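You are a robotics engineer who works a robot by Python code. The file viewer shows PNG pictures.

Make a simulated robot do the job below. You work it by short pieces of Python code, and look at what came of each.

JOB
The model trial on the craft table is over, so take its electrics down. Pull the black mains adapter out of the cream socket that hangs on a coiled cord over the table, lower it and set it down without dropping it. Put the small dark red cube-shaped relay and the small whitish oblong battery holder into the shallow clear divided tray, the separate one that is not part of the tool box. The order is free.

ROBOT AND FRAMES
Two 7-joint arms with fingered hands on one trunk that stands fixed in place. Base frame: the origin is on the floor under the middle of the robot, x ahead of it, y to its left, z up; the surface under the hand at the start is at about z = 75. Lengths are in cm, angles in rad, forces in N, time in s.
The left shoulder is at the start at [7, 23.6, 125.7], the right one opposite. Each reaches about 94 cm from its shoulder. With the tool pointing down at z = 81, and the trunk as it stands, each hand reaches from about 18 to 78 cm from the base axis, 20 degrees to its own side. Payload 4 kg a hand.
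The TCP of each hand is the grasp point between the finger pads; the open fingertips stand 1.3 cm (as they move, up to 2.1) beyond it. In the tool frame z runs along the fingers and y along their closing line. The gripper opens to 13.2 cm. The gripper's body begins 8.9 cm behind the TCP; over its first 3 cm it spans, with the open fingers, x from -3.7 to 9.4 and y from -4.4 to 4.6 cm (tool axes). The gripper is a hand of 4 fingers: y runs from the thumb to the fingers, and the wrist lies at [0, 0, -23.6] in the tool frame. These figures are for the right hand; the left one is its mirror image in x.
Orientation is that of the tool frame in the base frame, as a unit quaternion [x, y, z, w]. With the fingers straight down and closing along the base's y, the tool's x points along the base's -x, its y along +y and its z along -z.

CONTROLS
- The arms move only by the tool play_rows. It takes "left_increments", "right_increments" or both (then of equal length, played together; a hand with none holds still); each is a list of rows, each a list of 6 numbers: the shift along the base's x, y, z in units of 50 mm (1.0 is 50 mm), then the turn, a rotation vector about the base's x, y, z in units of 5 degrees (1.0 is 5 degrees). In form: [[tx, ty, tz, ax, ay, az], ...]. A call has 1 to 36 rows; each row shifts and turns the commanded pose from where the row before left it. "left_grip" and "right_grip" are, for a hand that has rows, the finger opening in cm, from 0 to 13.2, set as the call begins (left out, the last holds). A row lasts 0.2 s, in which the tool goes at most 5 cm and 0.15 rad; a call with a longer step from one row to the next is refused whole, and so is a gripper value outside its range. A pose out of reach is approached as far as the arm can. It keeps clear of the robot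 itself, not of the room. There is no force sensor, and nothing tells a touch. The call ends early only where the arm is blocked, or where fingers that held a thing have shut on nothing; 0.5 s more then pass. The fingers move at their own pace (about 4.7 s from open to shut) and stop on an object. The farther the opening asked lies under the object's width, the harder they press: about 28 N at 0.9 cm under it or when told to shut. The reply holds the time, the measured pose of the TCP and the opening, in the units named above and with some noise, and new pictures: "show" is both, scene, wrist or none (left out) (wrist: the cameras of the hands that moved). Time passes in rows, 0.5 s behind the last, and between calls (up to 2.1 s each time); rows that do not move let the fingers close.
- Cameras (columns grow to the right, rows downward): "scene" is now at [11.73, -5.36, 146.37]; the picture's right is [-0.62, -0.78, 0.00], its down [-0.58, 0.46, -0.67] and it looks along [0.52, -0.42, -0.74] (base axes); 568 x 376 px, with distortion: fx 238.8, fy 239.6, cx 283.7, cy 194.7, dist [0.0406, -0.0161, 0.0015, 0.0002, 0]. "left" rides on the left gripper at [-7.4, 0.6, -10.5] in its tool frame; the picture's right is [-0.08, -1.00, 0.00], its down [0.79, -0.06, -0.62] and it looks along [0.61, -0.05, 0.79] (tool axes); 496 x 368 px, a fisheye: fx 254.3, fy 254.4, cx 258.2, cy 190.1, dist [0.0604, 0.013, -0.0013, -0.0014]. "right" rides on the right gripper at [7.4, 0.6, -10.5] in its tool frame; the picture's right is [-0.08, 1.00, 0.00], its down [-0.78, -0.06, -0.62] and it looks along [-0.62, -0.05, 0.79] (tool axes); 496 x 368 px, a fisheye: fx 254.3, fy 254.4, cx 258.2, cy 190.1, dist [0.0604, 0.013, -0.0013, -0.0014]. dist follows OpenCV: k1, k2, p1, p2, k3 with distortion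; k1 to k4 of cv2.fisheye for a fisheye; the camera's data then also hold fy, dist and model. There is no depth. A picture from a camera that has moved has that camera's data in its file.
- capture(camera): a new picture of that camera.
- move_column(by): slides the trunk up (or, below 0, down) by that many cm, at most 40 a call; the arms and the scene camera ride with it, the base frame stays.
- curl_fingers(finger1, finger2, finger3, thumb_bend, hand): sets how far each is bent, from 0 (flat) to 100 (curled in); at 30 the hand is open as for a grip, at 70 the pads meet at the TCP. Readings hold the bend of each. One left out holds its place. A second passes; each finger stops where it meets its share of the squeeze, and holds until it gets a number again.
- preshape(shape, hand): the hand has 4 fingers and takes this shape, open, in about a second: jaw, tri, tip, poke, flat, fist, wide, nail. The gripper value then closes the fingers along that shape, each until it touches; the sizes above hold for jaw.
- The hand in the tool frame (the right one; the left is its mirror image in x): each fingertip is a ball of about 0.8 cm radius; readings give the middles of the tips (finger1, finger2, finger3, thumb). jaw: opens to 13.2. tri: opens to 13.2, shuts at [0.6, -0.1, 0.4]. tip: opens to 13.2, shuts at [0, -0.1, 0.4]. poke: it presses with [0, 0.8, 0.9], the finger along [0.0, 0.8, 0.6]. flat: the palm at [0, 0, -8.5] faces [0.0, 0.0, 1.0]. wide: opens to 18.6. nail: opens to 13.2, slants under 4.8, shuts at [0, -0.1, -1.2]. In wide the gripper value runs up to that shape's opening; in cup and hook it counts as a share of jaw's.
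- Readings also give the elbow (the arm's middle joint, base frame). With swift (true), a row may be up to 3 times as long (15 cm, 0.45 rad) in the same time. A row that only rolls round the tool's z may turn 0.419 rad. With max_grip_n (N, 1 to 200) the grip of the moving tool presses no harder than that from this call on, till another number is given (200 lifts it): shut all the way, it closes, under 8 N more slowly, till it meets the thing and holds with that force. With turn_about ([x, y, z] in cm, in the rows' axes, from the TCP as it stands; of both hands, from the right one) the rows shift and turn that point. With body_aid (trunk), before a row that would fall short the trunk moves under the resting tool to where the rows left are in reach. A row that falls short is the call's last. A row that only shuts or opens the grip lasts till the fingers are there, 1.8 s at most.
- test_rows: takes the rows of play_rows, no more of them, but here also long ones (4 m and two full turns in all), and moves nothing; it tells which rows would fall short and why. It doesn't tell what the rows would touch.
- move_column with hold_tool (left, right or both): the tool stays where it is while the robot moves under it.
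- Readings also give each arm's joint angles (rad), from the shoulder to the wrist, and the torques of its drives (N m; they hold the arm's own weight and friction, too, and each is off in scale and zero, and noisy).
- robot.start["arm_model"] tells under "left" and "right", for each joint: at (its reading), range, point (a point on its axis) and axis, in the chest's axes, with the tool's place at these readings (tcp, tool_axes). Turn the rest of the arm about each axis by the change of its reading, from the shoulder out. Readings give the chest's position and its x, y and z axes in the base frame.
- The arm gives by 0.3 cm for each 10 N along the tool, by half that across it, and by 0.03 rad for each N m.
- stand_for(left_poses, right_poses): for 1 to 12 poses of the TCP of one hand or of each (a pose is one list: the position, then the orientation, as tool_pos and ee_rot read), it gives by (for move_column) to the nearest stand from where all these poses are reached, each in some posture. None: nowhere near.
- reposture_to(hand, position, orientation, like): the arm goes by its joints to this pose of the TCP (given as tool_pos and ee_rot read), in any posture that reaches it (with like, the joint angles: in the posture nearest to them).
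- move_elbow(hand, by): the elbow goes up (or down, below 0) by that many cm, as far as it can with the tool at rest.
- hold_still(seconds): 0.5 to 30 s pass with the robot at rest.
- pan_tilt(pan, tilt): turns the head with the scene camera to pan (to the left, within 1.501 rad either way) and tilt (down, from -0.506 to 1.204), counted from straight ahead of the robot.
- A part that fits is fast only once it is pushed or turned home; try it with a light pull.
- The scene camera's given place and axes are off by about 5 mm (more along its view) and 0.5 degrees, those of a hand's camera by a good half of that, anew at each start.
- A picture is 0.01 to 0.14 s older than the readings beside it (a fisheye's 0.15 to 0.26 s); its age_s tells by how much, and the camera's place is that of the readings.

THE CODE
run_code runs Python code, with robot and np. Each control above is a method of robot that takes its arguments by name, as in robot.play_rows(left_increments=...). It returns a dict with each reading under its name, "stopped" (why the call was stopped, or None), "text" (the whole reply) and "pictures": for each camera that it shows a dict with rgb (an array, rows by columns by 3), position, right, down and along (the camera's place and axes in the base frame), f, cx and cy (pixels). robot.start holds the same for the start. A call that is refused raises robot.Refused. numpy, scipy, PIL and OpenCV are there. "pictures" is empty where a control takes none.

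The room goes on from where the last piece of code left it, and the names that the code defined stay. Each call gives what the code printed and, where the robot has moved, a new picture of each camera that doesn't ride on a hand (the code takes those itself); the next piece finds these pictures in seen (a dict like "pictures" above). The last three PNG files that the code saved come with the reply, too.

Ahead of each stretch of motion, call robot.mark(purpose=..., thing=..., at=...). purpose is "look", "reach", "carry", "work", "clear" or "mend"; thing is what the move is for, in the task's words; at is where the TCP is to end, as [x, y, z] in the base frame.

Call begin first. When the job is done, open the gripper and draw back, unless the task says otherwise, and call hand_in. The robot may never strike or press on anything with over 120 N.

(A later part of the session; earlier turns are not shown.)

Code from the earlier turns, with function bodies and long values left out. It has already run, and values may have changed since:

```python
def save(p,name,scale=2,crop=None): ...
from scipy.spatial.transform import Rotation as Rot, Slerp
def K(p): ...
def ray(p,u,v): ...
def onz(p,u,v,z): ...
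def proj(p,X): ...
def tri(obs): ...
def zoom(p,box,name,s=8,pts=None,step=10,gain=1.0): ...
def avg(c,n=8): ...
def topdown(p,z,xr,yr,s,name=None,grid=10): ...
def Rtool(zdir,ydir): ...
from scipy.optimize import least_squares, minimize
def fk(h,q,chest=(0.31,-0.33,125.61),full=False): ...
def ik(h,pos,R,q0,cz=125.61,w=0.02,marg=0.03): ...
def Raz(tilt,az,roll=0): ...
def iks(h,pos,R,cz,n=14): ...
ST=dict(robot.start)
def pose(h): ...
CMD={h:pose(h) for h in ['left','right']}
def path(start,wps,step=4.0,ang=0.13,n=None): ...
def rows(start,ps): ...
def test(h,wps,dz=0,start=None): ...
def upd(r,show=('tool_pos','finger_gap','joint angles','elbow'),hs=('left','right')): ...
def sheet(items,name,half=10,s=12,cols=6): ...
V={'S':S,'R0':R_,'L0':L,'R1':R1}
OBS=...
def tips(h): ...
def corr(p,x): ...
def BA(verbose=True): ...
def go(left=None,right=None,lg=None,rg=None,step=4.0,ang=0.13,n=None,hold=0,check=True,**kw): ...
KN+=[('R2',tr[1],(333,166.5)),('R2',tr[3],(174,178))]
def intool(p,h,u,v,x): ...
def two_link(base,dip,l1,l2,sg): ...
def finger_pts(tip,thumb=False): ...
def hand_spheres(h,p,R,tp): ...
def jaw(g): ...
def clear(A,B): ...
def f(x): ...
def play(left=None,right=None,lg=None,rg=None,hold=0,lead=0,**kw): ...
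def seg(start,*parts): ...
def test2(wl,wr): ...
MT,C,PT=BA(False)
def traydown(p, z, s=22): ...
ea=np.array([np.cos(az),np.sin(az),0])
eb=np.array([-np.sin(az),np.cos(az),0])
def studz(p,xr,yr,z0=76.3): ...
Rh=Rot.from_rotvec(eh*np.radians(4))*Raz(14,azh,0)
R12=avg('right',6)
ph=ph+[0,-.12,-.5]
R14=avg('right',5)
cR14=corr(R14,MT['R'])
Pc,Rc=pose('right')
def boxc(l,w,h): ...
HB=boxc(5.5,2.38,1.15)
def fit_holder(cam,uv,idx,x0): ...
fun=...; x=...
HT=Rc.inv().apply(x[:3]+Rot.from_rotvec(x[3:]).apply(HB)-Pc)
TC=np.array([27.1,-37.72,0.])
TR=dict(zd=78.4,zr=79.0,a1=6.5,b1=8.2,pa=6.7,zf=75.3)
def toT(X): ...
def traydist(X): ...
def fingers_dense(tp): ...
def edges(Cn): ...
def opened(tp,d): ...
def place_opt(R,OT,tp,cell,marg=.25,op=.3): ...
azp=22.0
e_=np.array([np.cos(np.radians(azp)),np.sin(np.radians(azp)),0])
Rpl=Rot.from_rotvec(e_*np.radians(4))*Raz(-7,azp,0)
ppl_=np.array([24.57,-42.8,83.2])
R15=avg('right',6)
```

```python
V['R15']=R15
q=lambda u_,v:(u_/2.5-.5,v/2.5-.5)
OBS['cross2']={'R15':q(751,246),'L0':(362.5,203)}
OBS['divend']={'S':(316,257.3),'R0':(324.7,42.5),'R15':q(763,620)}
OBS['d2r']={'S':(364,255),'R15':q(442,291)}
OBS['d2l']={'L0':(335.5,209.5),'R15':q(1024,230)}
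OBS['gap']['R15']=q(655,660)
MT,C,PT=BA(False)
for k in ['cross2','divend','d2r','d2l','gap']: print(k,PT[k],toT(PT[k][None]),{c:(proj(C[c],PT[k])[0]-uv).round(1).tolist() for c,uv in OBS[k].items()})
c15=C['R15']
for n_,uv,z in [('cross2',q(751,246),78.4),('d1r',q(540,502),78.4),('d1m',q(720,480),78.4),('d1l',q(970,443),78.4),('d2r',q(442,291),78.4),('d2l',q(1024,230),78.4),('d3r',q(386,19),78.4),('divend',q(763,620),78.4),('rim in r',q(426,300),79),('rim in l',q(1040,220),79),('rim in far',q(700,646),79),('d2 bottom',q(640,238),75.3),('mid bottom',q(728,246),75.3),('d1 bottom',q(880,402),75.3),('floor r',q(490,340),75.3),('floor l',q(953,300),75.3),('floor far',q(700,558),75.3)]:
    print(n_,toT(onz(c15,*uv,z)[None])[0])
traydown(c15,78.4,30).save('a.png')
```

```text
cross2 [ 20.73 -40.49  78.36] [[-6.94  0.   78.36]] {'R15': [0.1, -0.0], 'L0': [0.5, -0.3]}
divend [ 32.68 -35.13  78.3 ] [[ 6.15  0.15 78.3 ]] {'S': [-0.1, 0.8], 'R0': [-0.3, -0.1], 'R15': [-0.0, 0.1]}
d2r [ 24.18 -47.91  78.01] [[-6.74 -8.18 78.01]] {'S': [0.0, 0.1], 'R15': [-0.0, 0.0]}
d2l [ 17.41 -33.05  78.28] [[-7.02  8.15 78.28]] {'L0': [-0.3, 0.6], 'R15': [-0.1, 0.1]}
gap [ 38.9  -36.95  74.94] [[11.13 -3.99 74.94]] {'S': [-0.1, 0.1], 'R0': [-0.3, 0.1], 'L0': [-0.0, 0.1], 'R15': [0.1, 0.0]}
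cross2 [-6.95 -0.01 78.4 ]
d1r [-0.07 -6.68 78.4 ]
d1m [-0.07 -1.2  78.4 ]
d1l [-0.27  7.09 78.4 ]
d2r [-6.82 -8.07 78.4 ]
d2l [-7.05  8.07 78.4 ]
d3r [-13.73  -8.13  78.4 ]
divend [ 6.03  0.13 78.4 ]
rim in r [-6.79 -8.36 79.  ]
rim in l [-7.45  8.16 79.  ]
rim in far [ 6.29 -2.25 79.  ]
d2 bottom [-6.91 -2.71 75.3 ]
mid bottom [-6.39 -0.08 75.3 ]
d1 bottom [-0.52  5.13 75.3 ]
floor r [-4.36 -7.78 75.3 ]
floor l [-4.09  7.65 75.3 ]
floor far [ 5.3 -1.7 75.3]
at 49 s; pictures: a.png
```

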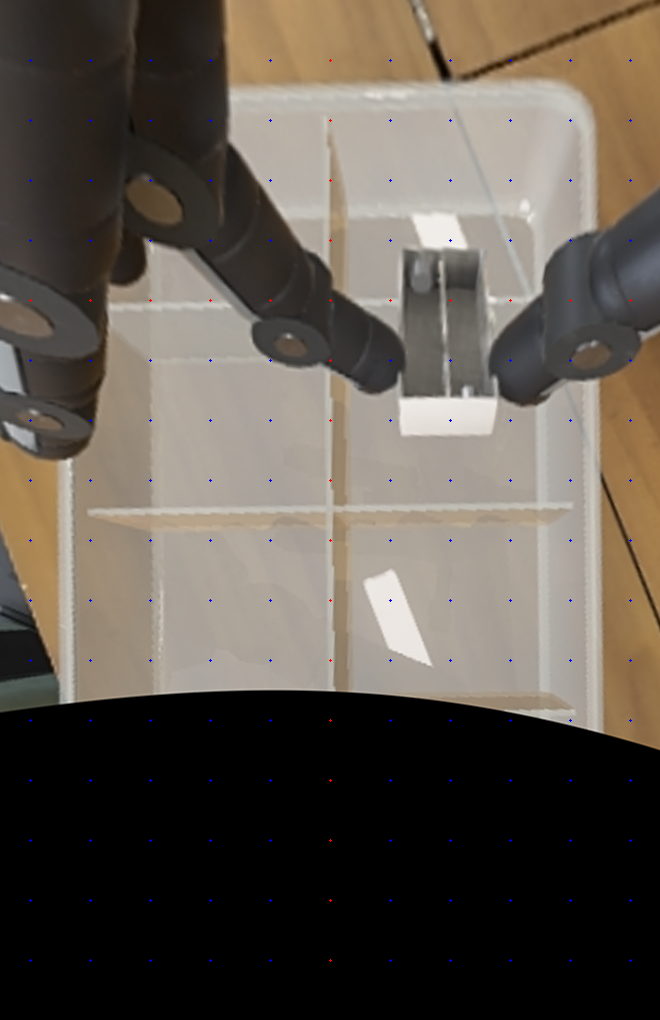

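```python
TC=TC-0.15*ea+0.05*eb;az=np.radians(24.2);ea=np.array([np.cos(az),np.sin(az),0]);eb=np.array([-np.sin(az),np.cos(az),0])
TR=dict(zd=78.3,zr=78.9,a1=6.35,b1=8.25,pa=6.8,zf=75.2)
b=place_opt(Rpl,HT,ST['right_fingertips'],(-3.4,-4.1));print(b)
tgt=b[3];err=pose('right')[0]-CMD['right'][0]
r=play(right=seg(CMD['right'],(tgt-[err[0],err[1],0]+[0,0,3.3],Rpl,1),(tgt-[err[0],err[1],0]+[0,0,.3],Rpl,5)))
def report(h,OT):
    p,R=pose(h);F=fingers_dense(ST[h+'_fingertips']);O=p+R.apply(edges(OT))
    print('finger clr',(traydist(p+R.apply(F[:,:3]))-F[:,3]).reshape(4,-1).min(1),'obj clr',traydist(O).min(),'obj low',O[:,2].min(),toT(O).min(0),toT(O).max(0))
report('right',HT)
R16=avg('right',3);save(R16,'a.png',2.5)
```

```text
(np.float64(0.2), np.float64(1.83), np.float64(0.33), array([ 24.54, -42.83,  78.48]))
t 50.7 stopped: None chest [0.42, -0.05, 125.68]
right {'tool_pos': [24.34, -42.89, 78.8], 'finger_gap': 2.09, 'joint angles': [1.546, 1.585, -2.162, 2.189, -1.162, -0.258, 0.161], 'elbow': [9.07, -58.37, 123.9]}
right err [ 0.1  -0.05  0.02] [-0.2   0.02 -0.15] tips [[2.29, 9.13, -0.34], [-0.04, 1.47, 0.49], [-2.32, 8.82, -0.15], [-0.01, -2.29, 0.28]] bend [11.0, 66.0, 17.0, 62.0] tq [5.75, 0.37, 6.39, 3.82, -0.28, 0.19, 0.08]
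finger clr [0.97 0.66 1.17 0.74] obj clr 0.5468366888814566 obj low 75.71959842869576 [-6.17 -4.82 75.72] [-0.64 -2.33 78.97]
at 51 s; pictures: scene, a.png
```

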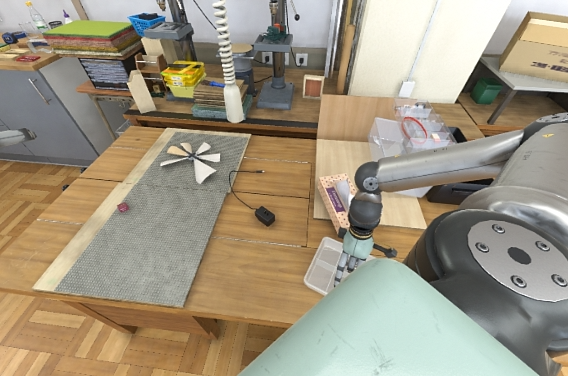

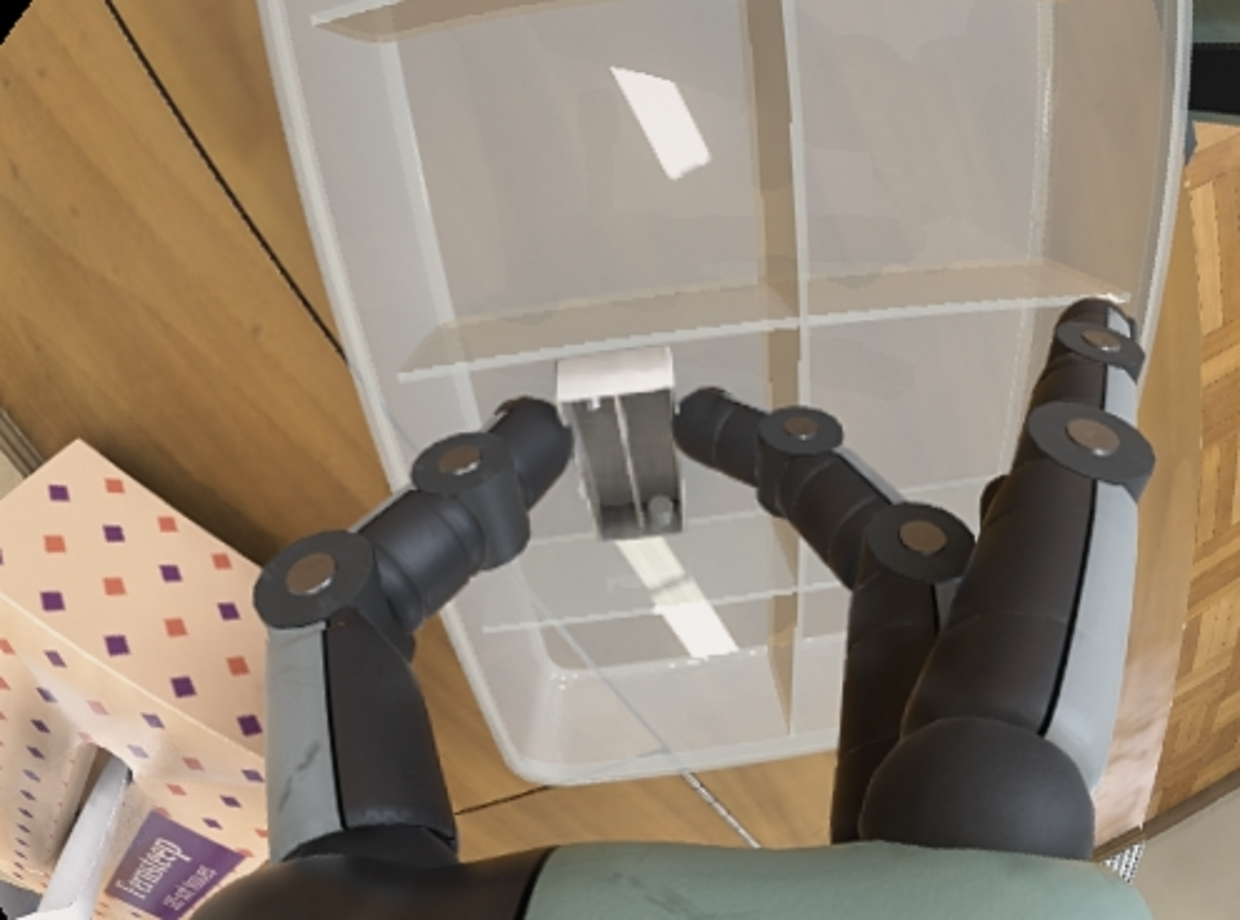

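```python
r=play(right=seg(CMD['right'],(CMD['right'][0]+[0,0,-.58],Rpl,2)))
report('right',HT)
robot.mark(purpose='clear',thing='battery holder',at=(CMD['right'][0]+[0,0,7]).tolist())
r=play(right=seg(CMD['right'],(CMD['right'][0],Rpl,4),(CMD['right'][0]+[0,0,1.5],Rpl,2),(CMD['right'][0]+[0,0,7],Rpl,2)),rg=2.85)
R17=avg('right',3);save(R17,'a.png',2.5)
```

```text
t 51.7 stopped: None chest [0.39, -0.02, 125.69]
right {'tool_pos': [24.33, -42.72, 78.19], 'finger_gap': 2.11, 'joint angles': [1.534, 1.574, -2.169, 2.171, -1.141, -0.253, 0.147], 'elbow': [9.41, -58.34, 123.89]}
right err [ 0.09  0.12 -0.01] [ 0.12  0.2  -0.17] tips [[2.29, 9.13, -0.34], [0.0, 1.41, 0.48], [-2.29, 8.75, -0.16], [-0.01, -2.29, 0.28]] bend [12.0, 66.0, 18.0, 62.0] tq [4.09, -0.25, 5.53, 3.34, 0.03, 0.12, 0.12]
finger clr [0.46 0.13 0.94 0.4 ] obj clr 0.5040906812115792 obj low 75.10094603116 [-6.11 -4.66 75.1 ] [-0.58 -2.15 78.37]
t 54.6 stopped: None chest [0.44, -0.06, 125.68]
right {'tool_pos': [24.29, -42.84, 85.3], 'finger_gap': 2.88, 'joint angles': [1.625, 1.682, -1.991, 2.309, -1.403, -0.154, 0.229], 'elbow': [6.13, -58.49, 124.43]}
right err [0.05 0.   0.1 ] [ 0.01  0.17 -0.05] tips [[2.26, 10.28, -1.2], [-0.04, 2.25, 0.5], [-2.32, 9.98, -0.86], [-0.04, -2.42, 0.3]] bend [0.0, 61.0, 3.0, 61.0] tq [3.68, -1.63, 6.5, 2.67, -0.26, 0.24, 0.11]
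at 55 s; pictures: scene, a.png
```

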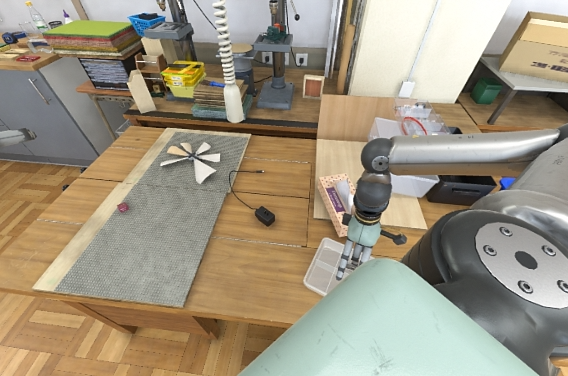

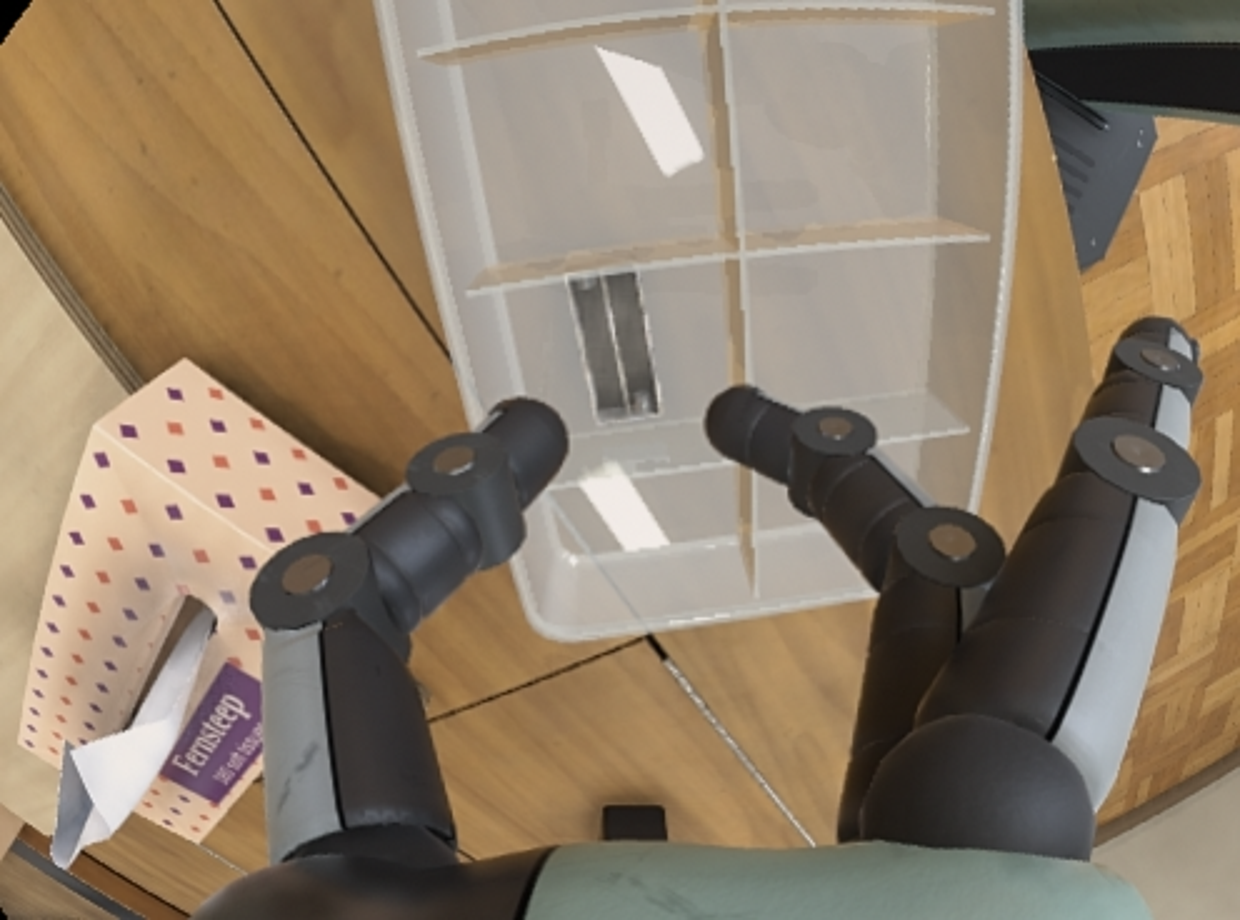

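```python
L17=avg('left',8);cL17=corr(L17,MT['L'])
topdown(cL17,78.9,(88,97),(2,11),70,'a.png',grid=1)
zoom(R12,(250,290,282,322),'b.png',24,step=5,gain=1.3)
for wr in [[([30,-55,105],Raz(10,0,0)),([36,-62,121],Raz(30,-20,0))],[([30,-55,105],Raz(0,10,0)),([33,-60,121],Raz(0,0,0))],[([30,-55,105],Raz(20,-45,-60)),([38,-64,121],Raz(45,-45,-60))]]:
    print(test('right',wr))
for dz in [22,26,30]:
    print(dz,test('left',[([85,7.5,84],Raz(56,-10))]+[([91.9,6.4,78.5],Raz(t,-10)) for t in [58,55,52,50,48,46]],dz)[:150])
for t in [15,20,25,30,35]:
  print(t,[ (az,'ok' if 'every' in test('left',[([55,-15,90],Raz(40,-45)),([28.3,-32.7,84],Raz(t,az)),([28.3,-32.7,78],Raz(t,az))]) else 'no') for az in [-20,-35,-50,-66,-85,-105,-120,-140,-156]])
```

```text
every row is in reach
every row is in reach
every row is in reach
22 every row is in reach
26 every row is in reach
30 every row is in reach
15 [(-20, 'no'), (-35, 'no'), (-50, 'no'), (-66, 'no'), (-85, 'no'), (-105, 'no'), (-120, 'no'), (-140, 'no'), (-156, 'no')]
20 [(-20, 'no'), (-35, 'no'), (-50, 'no'), (-66, 'no'), (-85, 'no'), (-105, 'no'), (-120, 'no'), (-140, 'no'), (-156, 'no')]
25 [(-20, 'no'), (-35, 'no'), (-50, 'no'), (-66, 'no'), (-85, 'no'), (-105, 'no'), (-120, 'no'), (-140, 'no'), (-156, 'no')]
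30 [(-20, 'no'), (-35, 'no'), (-50, 'no'), (-66, 'no'), (-85, 'ok'), (-105, 'no'), (-120, 'no'), (-140, 'no'), (-156, 'no')]
35 [(-20, 'no'), (-35, 'no'), (-50, 'no'), (-66, 'ok'), (-85, 'ok'), (-105, 'no'), (-120, 'no'), (-140, 'no'), (-156, 'no')]
at 55 s; pictures: scene, a.png, b.png
```

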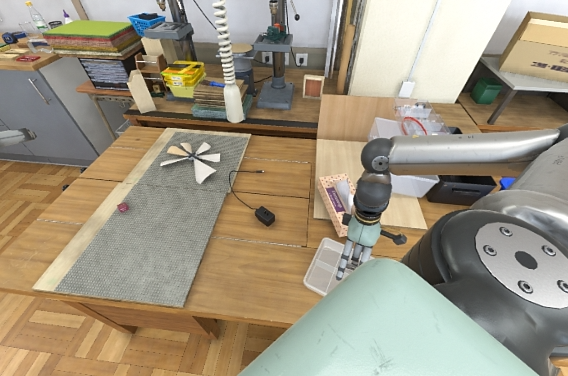

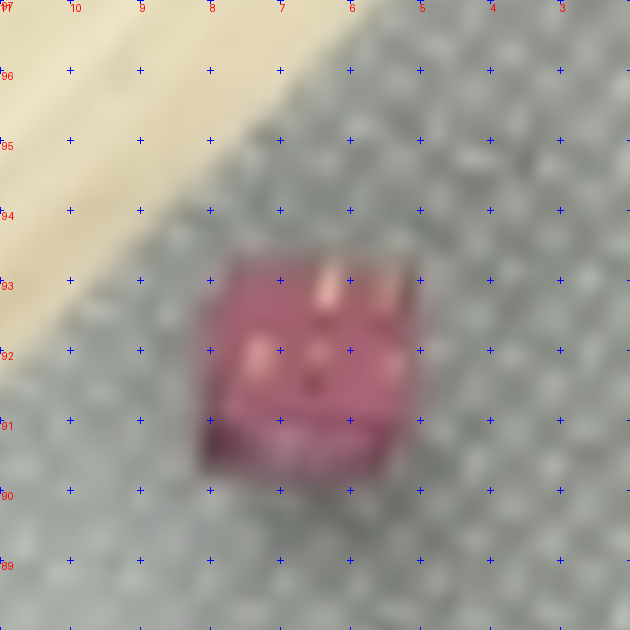

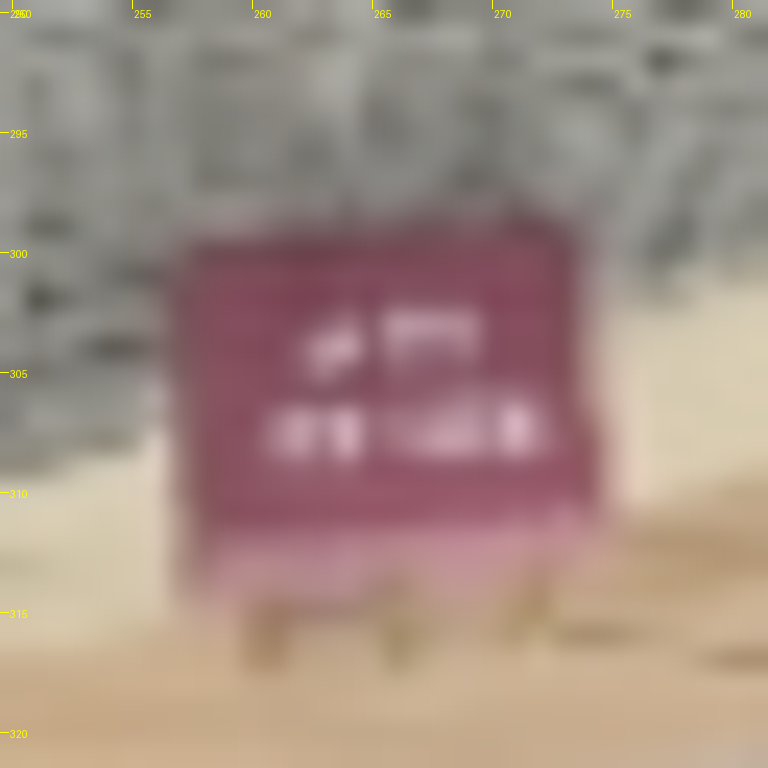

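```python
robot.mark(purpose='clear',thing='battery holder',at=[32,-62,121])
r=go(right=[([27,-49,100],Raz(0,40,0)),([32,-62,121],Raz(0,75,0))],rg=13.2,step=3.5)
for t in [15,20,25,30,35]:
  print(t,[ (az,'ok' if 'every' in test('left',[([55,-15,90],Raz(40,-45)),([28.3,-32.7,84],Raz(t,az)),([28.3,-32.7,78],Raz(t,az))]) else 'no') for az in [-20,-35,-50,-66,-85,-105,-120,-140,-156]])
print(test('left',[([55,-15,90],Raz(40,-45)),([28.3,-32.7,84],Raz(30,-66)),([28.3,-32.7,78],Raz(30,-66))]))
print(test('left',[([55,-15,90],Raz(40,-45)),([28.3,-32.7,84],Raz(30,-105)),([28.3,-32.7,78],Raz(30,-105))]))
R18=avg('right',3);save(R18,'a.png',2)
```

```text
t 58.2 stopped: None chest [0.45, -0.05, 125.69]
right {'tool_pos': [31.98, -61.76, 120.9], 'finger_gap': 13.14, 'joint angles': [0.148, 2.494, -0.447, 1.662, -1.26, 0.887, -1.363], 'elbow': [5.7, -45.6, 152.58]}
right err [-0.02  0.24 -0.1 ] [0.11 0.23 0.05] tips [[2.26, 10.28, -1.2], [0.01, 7.43, 0.52], [-2.33, 9.98, -1.0], [0.02, -7.55, 0.27]] bend [0.0, 29.0, 3.0, 30.0] tq [5.93, 14.32, 5.6, -4.99, -0.17, -0.03, 0.14]
15 [(-20, 'no'), (-35, 'no'), (-50, 'no'), (-66, 'no'), (-85, 'no'), (-105, 'no'), (-120, 'no'), (-140, 'no'), (-156, 'no')]
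20 [(-20, 'no'), (-35, 'no'), (-50, 'no'), (-66, 'no'), (-85, 'no'), (-105, 'no'), (-120, 'no'), (-140, 'no'), (-156, 'no')]
25 [(-20, 'no'), (-35, 'no'), (-50, 'no'), (-66, 'no'), (-85, 'no'), (-105, 'no'), (-120, 'no'), (-140, 'no'), (-156, 'no')]
30 [(-20, 'no'), (-35, 'no'), (-50, 'no'), (-66, 'no'), (-85, 'ok'), (-105, 'no'), (-120, 'no'), (-140, 'no'), (-156, 'no')]
35 [(-20, 'no'), (-35, 'no'), (-50, 'no'), (-66, 'ok'), (-85, 'ok'), (-105, 'no'), (-120, 'no'), (-140, 'no'), (-156, 'no')]
left hand would fall short: row 2 (row 2: the arm would meet the robot's body; short by 1.5 cm and 0.017 rad; another posture of the arm reaches the last pose; with body_aid the robot looks for a place from which the rows are in reach)
left hand would fall short: row 2, 3 (row 2: joint 2, 7 at its end (1 is at the shoulder); short by 0.4 cm and 0.017 rad; another posture of the arm reaches the last pose; with body_aid the robot looks for a place from which the rows are in reach)
at 58 s; pictures: scene, a.png
```

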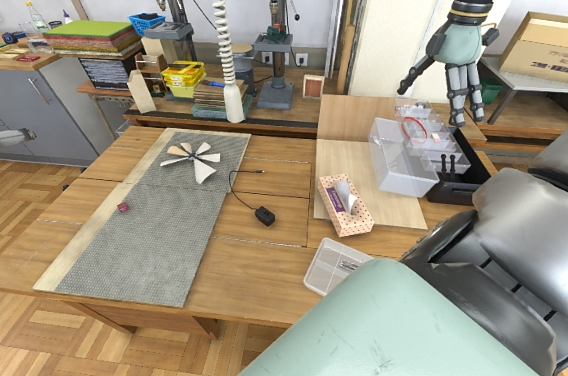

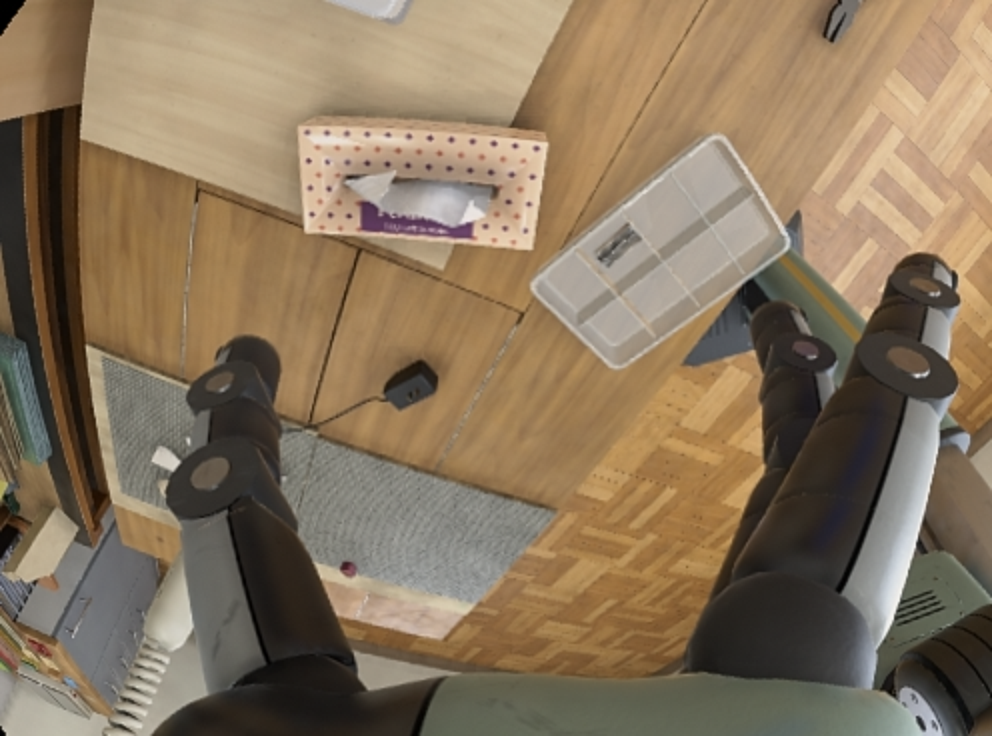

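```python
azr=-10;er=np.array([np.cos(np.radians(azr)),np.sin(np.radians(azr)),0])
Rrel=Rot.from_rotvec(er*np.radians(6))*Raz(48,azr)
RC=np.array([92.2,6.35,77.6]);prel=RC+[0,0,.45]-Rrel.apply([0,-.15,.4])
RB=boxc(2.2,2.8,2.2);RT=Rrel.inv().apply(RC+Rot.from_euler('z',azr,degrees=True).apply(RB)-prel)
tpl=[[-2.3,8.8,-.05],[0,1.92,.49],[2.3,8.8,-.05],[0,-2.22,.3]]
print(prel)
import time;t0=time.time()
for cell in [(3.2,4.1)]:
  for t in [30,38]:
    for az_ in [-45,-66,-85,-105]:
      for ro in [-25,0,20,40]:
        R=Raz(t,az_,ro);c=TC+cell[0]*ea+cell[1]*eb
        ok=[dz for dz in [0,10,20] if 'every' in test('left',[([55,-15,88],Raz(42,-45)),(c+[0,0,82],R),(c+[0,0,78],R)],dz)]
        if ok: print(cell,t,az_,ro,ok,place_opt(R,RT,tpl,cell,marg=.1))
print(time.time()-t0)
```

```text
[91.93  6.52 78.33]
(3.2, 4.1) 30 -85 -25 [0, 10, 20] (np.float64(2.2), np.float64(3.98), np.float64(0.19), array([ 27.06, -32.3 ,  79.9 ]))
(3.2, 4.1) 30 -85 0 [0, 10, 20] (np.float64(2.2), np.float64(3.72), np.float64(0.2), array([ 27.79, -31.91,  79.69]))
(3.2, 4.1) 30 -85 20 [10, 20] (np.float64(1.4), np.float64(2.9), np.float64(0.19), array([ 28.12, -32.48,  78.9 ]))
(3.2, 4.1) 30 -105 -25 [0, 10, 20] (np.float64(2.2), np.float64(3.98), np.float64(0.15), array([ 27.01, -31.91,  79.9 ]))
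(3.2, 4.1) 30 -105 0 [10, 20] (np.float64(1.8), np.float64(3.32), np.float64(0.19), array([ 27.64, -31.72,  79.29]))
(3.2, 4.1) 38 -66 -25 [0, 10, 20] (np.float64(2.4), np.float64(4.13), np.float64(0.18), array([ 26.99, -31.62,  80.02]))
(3.2, 4.1) 38 -66 0 [0, 10, 20] (np.float64(2.2), np.float64(3.61), np.float64(0.1), array([ 27.64, -31.89,  79.57]))
(3.2, 4.1) 38 -66 20 [0, 10, 20] (np.float64(2.0), np.float64(3.44), np.float64(0.2), array([ 28.16, -31.98,  79.43]))
(3.2, 4.1) 38 -66 40 [20] (np.float64(1.4), np.float64(3.13), np.float64(0.19), array([ 29.48, -33.98,  79.11]))
(3.2, 4.1) 38 -85 -25 [0, 10, 20] (np.float64(2.4), np.float64(4.13), np.float64(0.11), array([ 26.75, -31.63,  80.02]))
(3.2, 4.1) 38 -85 0 [0, 10, 20] (np.float64(2.2), np.float64(3.61), np.float64(0.12), array([ 27.76, -31.94,  79.57]))
(3.2, 4.1) 38 -85 20 [10, 20] (np.float64(1.4), np.float64(2.84), np.float64(0.14), array([ 28.56, -33.29,  78.83]))
(3.2, 4.1) 38 -105 -25 [0, 10, 20] (np.float64(2.6), np.float64(4.33), np.float64(0.18), array([ 27.46, -32.51,  80.22]))
(3.2, 4.1) 38 -105 0 [10, 20] (np.float64(2.0), np.float64(3.41), np.float64(0.18), array([ 27.77, -31.96,  79.37]))
77.81067895889282
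at 58 s; pictures: scene
```

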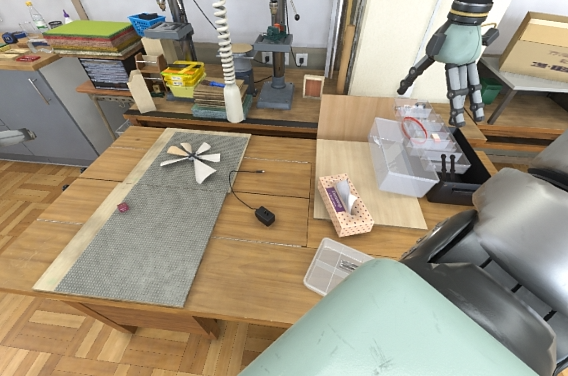

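```python
t0=time.time()
for cell in [(3.2,4.1),(-3.4,4.1)]:
  for t in [22,28,35,42]:
    for az_,ro in [(-85,25),(-85,40),(-100,15),(-100,30),(-100,45),(-115,10),(-115,25)]:
        R=Raz(t,az_,ro);c=TC+cell[0]*ea+cell[1]*eb
        ok=[dz for dz in [22,28] if 'every' in test('left',[([55,-15,88],Raz(42,-45)),(c+[0,0,82],R),(c+[0,0,78],R)],dz)]
        if ok: print(cell,t,az_,ro,ok,place_opt(R,RT,tpl,cell,marg=.1))
print(time.time()-t0)
```

```text
(3.2, 4.1) 28 -85 25 [22, 28] (np.float64(1.0), np.float64(2.57), np.float64(0.17), array([ 28.42, -33.18,  78.57]))
(3.2, 4.1) 28 -100 15 [22, 28] (np.float64(1.0), np.float64(2.45), np.float64(0.19), array([ 28.13, -33.17,  78.44]))
(3.2, 4.1) 35 -85 25 [22, 28] (np.float64(1.0), np.float64(2.54), np.float64(0.13), array([ 28.78, -33.82,  78.53]))
(3.2, 4.1) 35 -85 40 [28] (np.float64(1.4), np.float64(3.13), np.float64(0.16), array([ 29.02, -34.12,  79.12]))
(3.2, 4.1) 35 -100 15 [22, 28] (np.float64(1.0), np.float64(2.4), np.float64(0.14), array([ 28.29, -33.59,  78.38]))
(3.2, 4.1) 35 -115 10 [22, 28] (np.float64(1.0), np.float64(2.33), np.float64(0.12), array([ 28.22, -33.57,  78.31]))
(3.2, 4.1) 42 -85 25 [22, 28] (np.float64(1.4), np.float64(2.89), np.float64(0.15), array([ 28.99, -33.88,  78.86]))
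(3.2, 4.1) 42 -85 40 [28] (np.float64(2.0), np.float64(3.71), np.float64(0.18), array([ 29.35, -34.09,  79.69]))
(3.2, 4.1) 42 -100 15 [22, 28] (np.float64(1.4), np.float64(2.72), np.float64(0.21), array([ 28.47, -33.81,  78.69]))
(3.2, 4.1) 42 -100 30 [28] (np.float64(1.6), np.float64(3.16), np.float64(0.12), array([ 29.69, -34.06,  79.14]))
(3.2, 4.1) 42 -115 10 [22, 28] (np.float64(1.4), np.float64(2.63), np.float64(0.18), array([ 28.51, -33.6 ,  78.59]))
(-3.4, 4.1) 35 -100 15 [22, 28] (np.float64(0.8), np.float64(2.2), np.float64(0.14), array([ 22.86, -36.35,  78.18]))
(-3.4, 4.1) 35 -115 10 [28] (np.float64(1.0), np.float64(2.33), np.float64(0.12), array([ 23.08, -35.89,  78.31]))
(-3.4, 4.1) 42 -85 25 [22, 28] (np.float64(1.4), np.float64(2.89), np.float64(0.15), array([ 23.42, -36.38,  78.86]))
(-3.4, 4.1) 42 -85 40 [28] (np.float64(2.0), np.float64(3.71), np.float64(0.18), array([ 23.8 , -36.58,  79.69]))
(-3.4, 4.1) 42 -100 15 [22, 28] (np.float64(1.4), np.float64(2.72), np.float64(0.21), array([ 23.26, -36.15,  78.69]))
(-3.4, 4.1) 42 -115 10 [28] (np.float64(1.4), np.float64(2.63), np.float64(0.18), array([ 23.32, -35.93,  78.59]))
121.6502742767334
at 58 s; pictures: scene
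```

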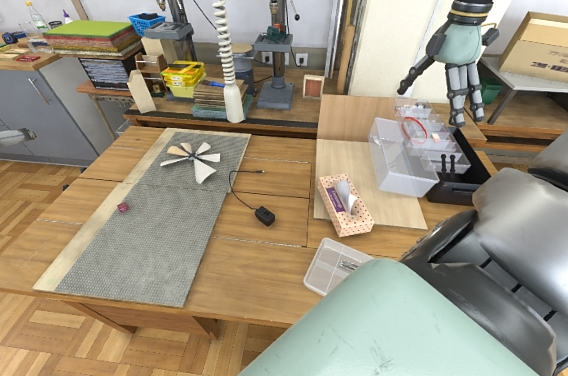

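```python
pre_=prel-Rrel.apply([0,0,5.5])
robot.mark(purpose='reach',thing='relay',at=prel.tolist())
upd(robot.preshape(shape='tip',hand='left'),show=('tool_pos','fingertips','bend'),hs=['left'])
upd(robot.move_column(by=-24))
for h in CMD: CMD[h]=(CMD[h][0]-[0,0,24],CMD[h][1])
r=go(left=[(pre_,Rrel)],lg=5.2,n=10)
L19=avg('left',5);save(L19,'a.png',2.5)
```

```text
t 59.1 stopped: None chest [0.42, -0.05, 125.69]
left {'tool_pos': [75.92, 14.06, 118.98], 'fingertips': [[-2.32, 9.63, -0.79], [0.01, 7.35, 0.47], [2.32, 9.88, -0.84], [-0.01, -7.4, 0.36]], 'bend': [7.0, 30.0, 5.0, 32.0]}
t 62.6 stopped: None chest [0.3, -0.01, 101.77]
left {'tool_pos': [75.8, 14.01, 94.91], 'finger_gap': 13.17, 'joint angles': [2.075, 0.674, -1.976, 1.775, -0.717, -0.483, -2.316], 'elbow': [32.77, 43.28, 114.58]}
right {'tool_pos': [31.86, -61.95, 96.95], 'finger_gap': 13.14, 'joint angles': [0.152, 2.491, -0.445, 1.662, -1.262, 0.881, -1.363], 'elbow': [5.82, -45.7, 128.68]}
t 65.2 stopped: None chest [0.35, -0.05, 101.76]
left {'tool_pos': [87.74, 7.03, 81.81], 'finger_gap': 5.27, 'joint angles': [1.784, 0.126, -2.039, 0.901, -0.728, -0.15, -2.496], 'elbow': [41.32, 25.15, 107.75]}
left err [-0.1   0.18 -0.18] [-0.01  0.1  -0.29] tips [[-2.34, 9.9, -0.9], [0.05, 3.4, 0.47], [2.34, 10.1, -1.09], [0.1, -3.59, 0.48]] bend [3.0, 54.0, 2.0, 54.0] tq [25.1, 0.09, 5.67, -4.1, 1.19, -0.39, -0.14]
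at 65 s; pictures: scene, a.png
```

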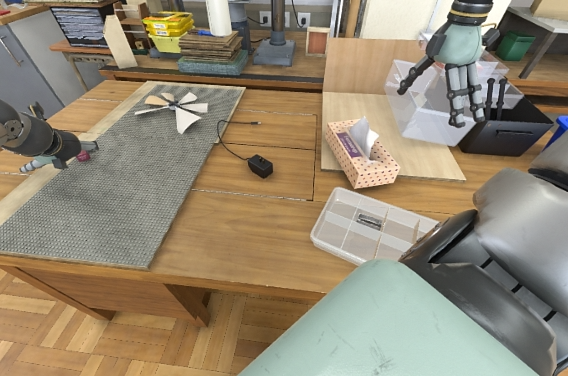

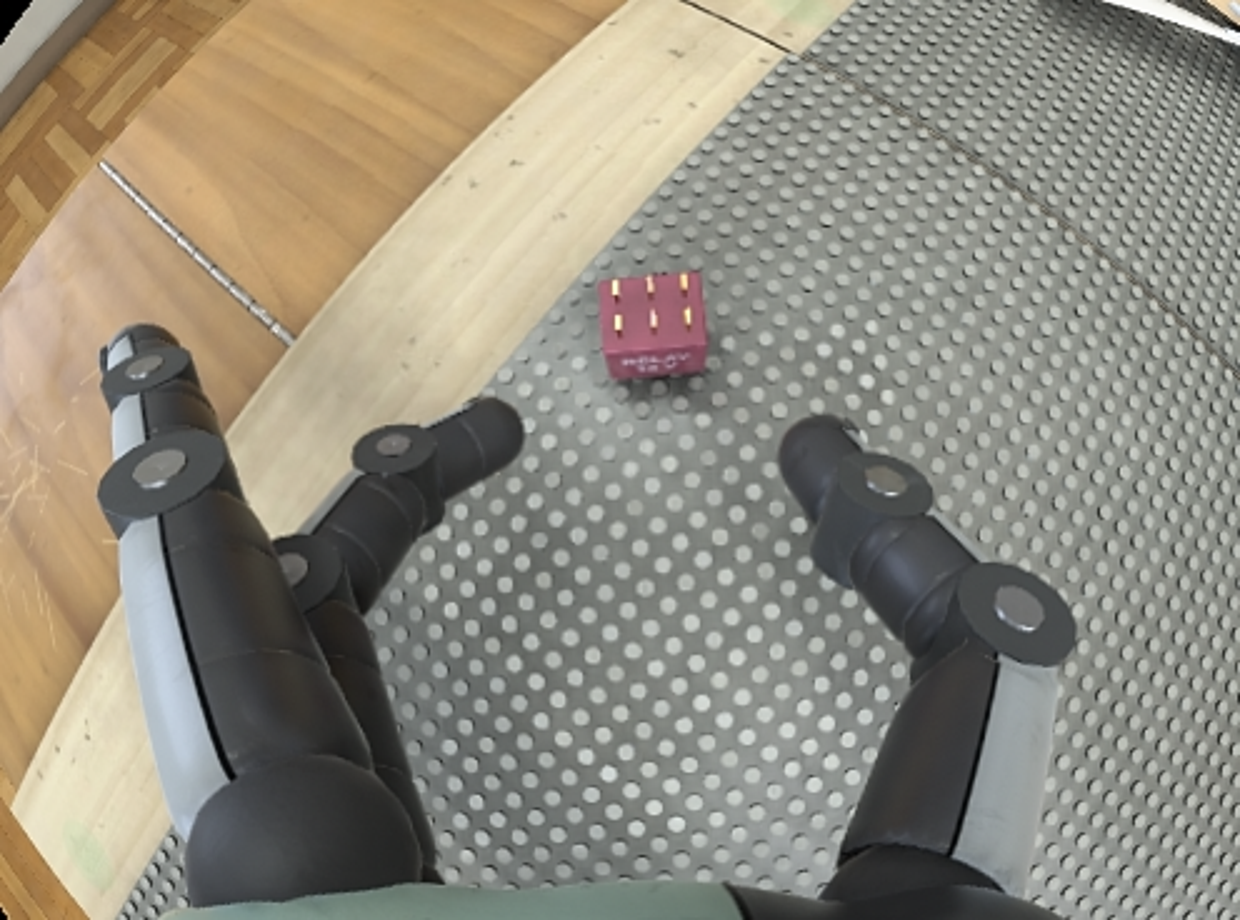

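```python
V['L19']=L19;OBS['relay']['L19']=q(654,326)
tl=tips('left');KN+=[('L19',tl[1],q(491,430)),('L19',tl[3],q(816,452))]
MT,C,PT=BA(False);c19=C['L19'];print(MT['L'][:3],np.degrees(MT['L'][3:]),PT['relay'],proj(c19,tl[[1,3]]),q(491,430),q(816,452))
print(studz(c19,(83,90),(2,9)))
for z in [78.6,78.8]:
    X=np.array([onz(c19,*q(*uv),z) for uv in [(598,281),(701,270),(708,342),(604,352)]]);d=X[1]+X[2]-X[0]-X[3]
    print(X.mean(0),np.degrees(np.arctan2(d[1],d[0]))+90,np.linalg.norm(d)/2,np.linalg.norm(X[0]+X[1]-X[2]-X[3])/2,X[2:])
print([onz(c19,*q(*uv),76.5) for uv in [(704,372),(612,381)]])
```

```text
[-0.07 -0.17 -0.  ] [-0.01  0.14  0.03] [92.26  6.44 77.65] [[194.24 171.49]
 [324.4  180.46]] (195.9, 171.5) (325.9, 180.3)
[(np.float64(0.8167), np.float64(76.67)), (np.float64(0.8165), np.float64(76.67))]
[92.31  6.45 78.6 ] -2.0477699214180376 2.823338701900599 2.1550263801783625 [[91.18  5.11 78.6 ]
 [91.29  7.89 78.6 ]]
[92.22  6.45 78.8 ] -2.047769921417867 2.7876691276350543 2.1278001485327547 [[91.1   5.13 78.8 ]
 [91.21  7.88 78.8 ]]
[array([91.08,  5.15, 76.5 ]), array([91.18,  7.89, 76.5 ])]
at 65 s; pictures: none, as the robot has not moved
```

```python
azr=-3.5;er=np.array([np.cos(np.radians(azr)),np.sin(np.radians(azr)),0])
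Rrel=Rot.from_rotvec(er*np.radians(5.5))*Raz(49,azr)
RC=np.array([92.22,6.42,77.72]);prel=RC+[0,0,.5]-Rrel.apply([0,-.15,.4])-np.array([-.1,.12,-.1])
r=play(left=seg(CMD['left'],(prel,Rrel,5)),lg=4.4)
L20=avg('left',3);save(L20,'a.png',2.5);print(tips('left'))
```

```text
t 66.9 stopped: None chest [0.34, -0.2, 101.67]
left {'tool_pos': [91.92, 6.5, 78.39], 'finger_gap': 4.44, 'joint angles': [1.569, -0.223, -2.196, 0.178, -0.688, 0.103, -2.524], 'elbow': [40.45, 13.53, 99.81]}
left err [-0.11  0.06 -0.21] [-0.09  0.17 -0.33] tips [[-2.3, 10.26, -1.14], [-0.02, 2.93, 0.52], [2.26, 10.01, -1.02], [-0.02, -3.24, 0.43]] bend [1.0, 57.0, 3.0, 57.0] tq [25.2, 0.56, 0.25, -4.64, 1.13, -0.36, -0.26]
[[93.24 16.41 81.83]
 [92.52  9.41 78.34]
 [90.35 16.69 78.31]
 [92.04  3.28 77.82]]
at 67 s; pictures: scene, a.png
```

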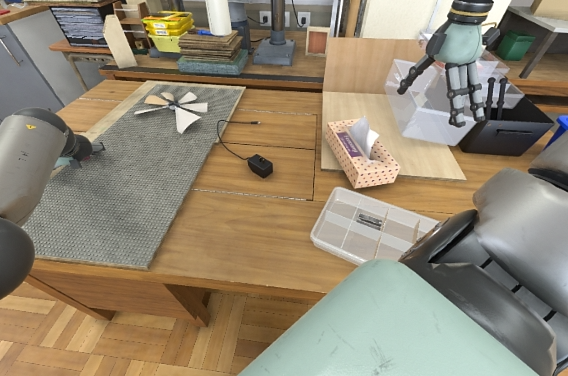

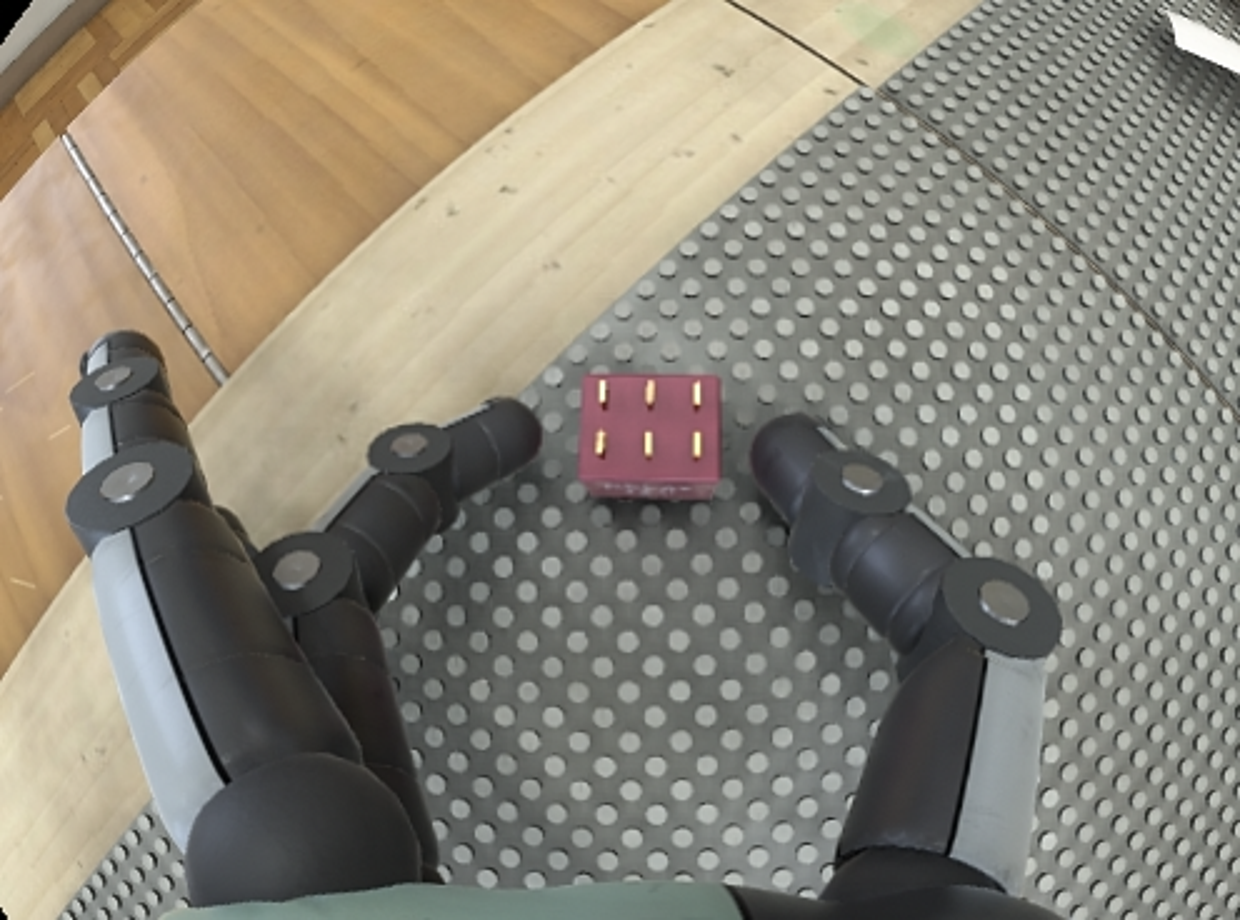

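```python
prel=prel+[0,0,.2]
r=play(left=seg(CMD['left'],(prel,Rrel,1)),lg=1.7,hold=5,max_grip_n=8)
Pg,Rg_=pose('left')
if 2.2<ST['left_finger_gap']<3.0:
    robot.mark(purpose='carry',thing='relay',at=[28.3,-33.5,78.4])
    r=play(left=seg(CMD['left'],(prel+[-.4,0,1.6],Rrel,2),(prel+[-3,-.5,5.5],Rrel,2)))
L21=avg('left',4);save(L21,'a.png',2.5)
```

```text
t 68.6 stopped: None chest [0.33, -0.22, 101.67]
left {'tool_pos': [91.9, 6.46, 78.62], 'finger_gap': 2.45, 'joint angles': [1.578, -0.222, -2.222, 0.187, -0.684, 0.117, -2.499], 'elbow': [40.19, 13.48, 99.81]}
left err [-0.13  0.02 -0.18] [-0.1  -0.04 -0.34] tips [[-2.32, 8.68, -0.07], [0.0, 1.96, 0.55], [2.24, 8.72, -0.15], [0.02, -2.11, 0.23]] bend [18.0, 63.0, 18.0, 63.0] tq [26.17, 0.13, 0.41, -5.78, 1.08, -0.36, -0.22]
t 70.5 stopped: None chest [0.33, -0.2, 101.68]
left {'tool_pos': [88.76, 6.11, 84.33], 'finger_gap': 2.44, 'joint angles': [1.787, 0.016, -2.025, 0.742, -0.815, -0.148, -2.431], 'elbow': [41.34, 21.36, 107.93]}
left err [-0.27  0.17  0.03] [-0.04  0.05 -0.19] tips [[-2.27, 7.79, 0.3], [-0.03, 1.96, 0.56], [2.32, 7.82, 0.27], [0.02, -2.11, 0.23]] bend [27.0, 63.0, 27.0, 63.0] tq [25.14, 1.31, 4.48, -3.89, 1.17, -0.4, -0.24]
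at 71 s; pictures: scene, a.png
```

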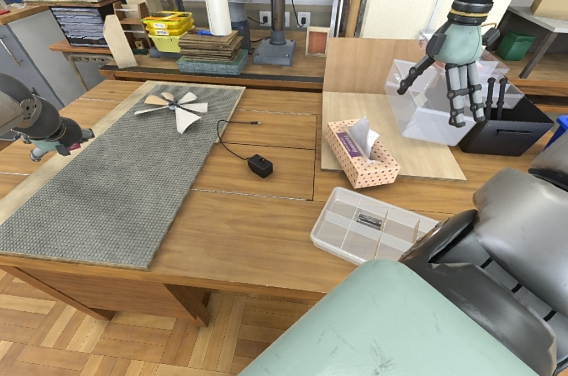

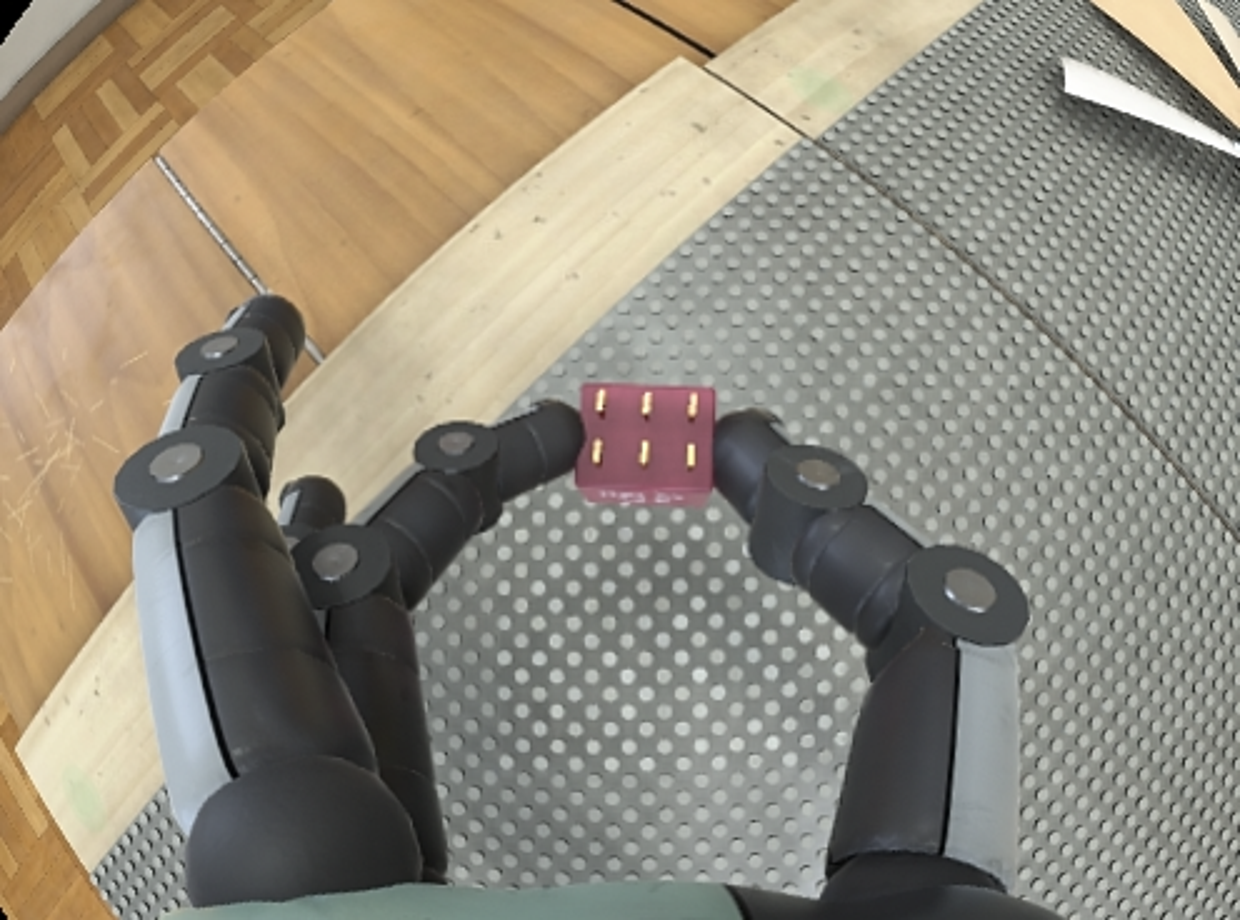

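```python
RT=Rg_.inv().apply(RC+Rot.from_euler('z',-3,degrees=True).apply(boxc(2.15,2.8,2.15))-Pg)
for cell in [(3.2,4.1),(-3.4,4.1)]:
  for t,az_,ro in [(25,-100,18),(28,-105,12),(28,-115,10),(30,-108,16),(33,-103,15),(33,-115,10),(33,-125,8),(28,-125,8)]:
        R=Raz(t,az_,ro);c=TC+cell[0]*ea+cell[1]*eb
        tt=test('left',[([55,-15,88],Raz(42,-50)),(c+[0,0,84],R),(c+[0,0,78],R)])
        print(cell,t,az_,ro,place_opt(R,RT,ST['left_fingertips'],cell,marg=.1) if 'every' in tt else tt[:90])
```

```text
(3.2, 4.1) 25 -100 18 left hand would fall short: row 3 (row 3: the arm would meet the robot's body; short by 1.
(3.2, 4.1) 28 -105 12 (np.float64(0.8), np.float64(2.22), np.float64(0.22), array([ 28.01, -33.37,  78.37]))
(3.2, 4.1) 28 -115 10 left hand would fall short: row 3 (row 3: the arm would meet the robot's body; short by 5.
(3.2, 4.1) 30 -108 16 left hand would fall short: row 3 (row 3: the arm would meet the robot's body; short by 0.
(3.2, 4.1) 33 -103 15 (np.float64(0.6), np.float64(2.01), np.float64(0.12), array([ 28.15, -33.78,  78.17]))
(3.2, 4.1) 33 -115 10 (np.float64(0.8), np.float64(2.15), np.float64(0.14), array([ 28.1 , -33.47,  78.3 ]))
(3.2, 4.1) 33 -125 8 left hand would fall short: row 2, 3 (row 2: the arm would meet the robot's body; short by
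(3.2, 4.1) 28 -125 8 left hand would fall short: row 2, 3 (row 2: the arm would meet the robot's body; short by
(-3.4, 4.1) 25 -100 18 left hand would fall short: row 2, 3 (row 2: the arm would meet the robot's body; short by
(-3.4, 4.1) 28 -105 12 left hand would fall short: row 2, 3 (row 2: the arm would meet the robot's body; short by
(-3.4, 4.1) 28 -115 10 left hand would fall short: row 2, 3 (row 2: the arm would meet the robot's body; short by
(-3.4, 4.1) 30 -108 16 left hand would fall short: row 2, 3 (row 2: the arm would meet the robot's body; short by
(-3.4, 4.1) 33 -103 15 (np.float64(0.8), np.float64(2.21), np.float64(0.21), array([ 22.84, -36.12,  78.37]))
(-3.4, 4.1) 33 -115 10 left hand would fall short: row 2, 3 (row 2: the arm would meet the robot's body; short by
(-3.4, 4.1) 33 -125 8 left hand would fall short: row 2, 3 (row 2: the arm would meet the robot's body; short by
(-3.4, 4.1) 28 -125 8 left hand would fall short: row 2, 3 (row 2: the arm would meet the robot's body; short by
at 71 s; pictures: scene
```

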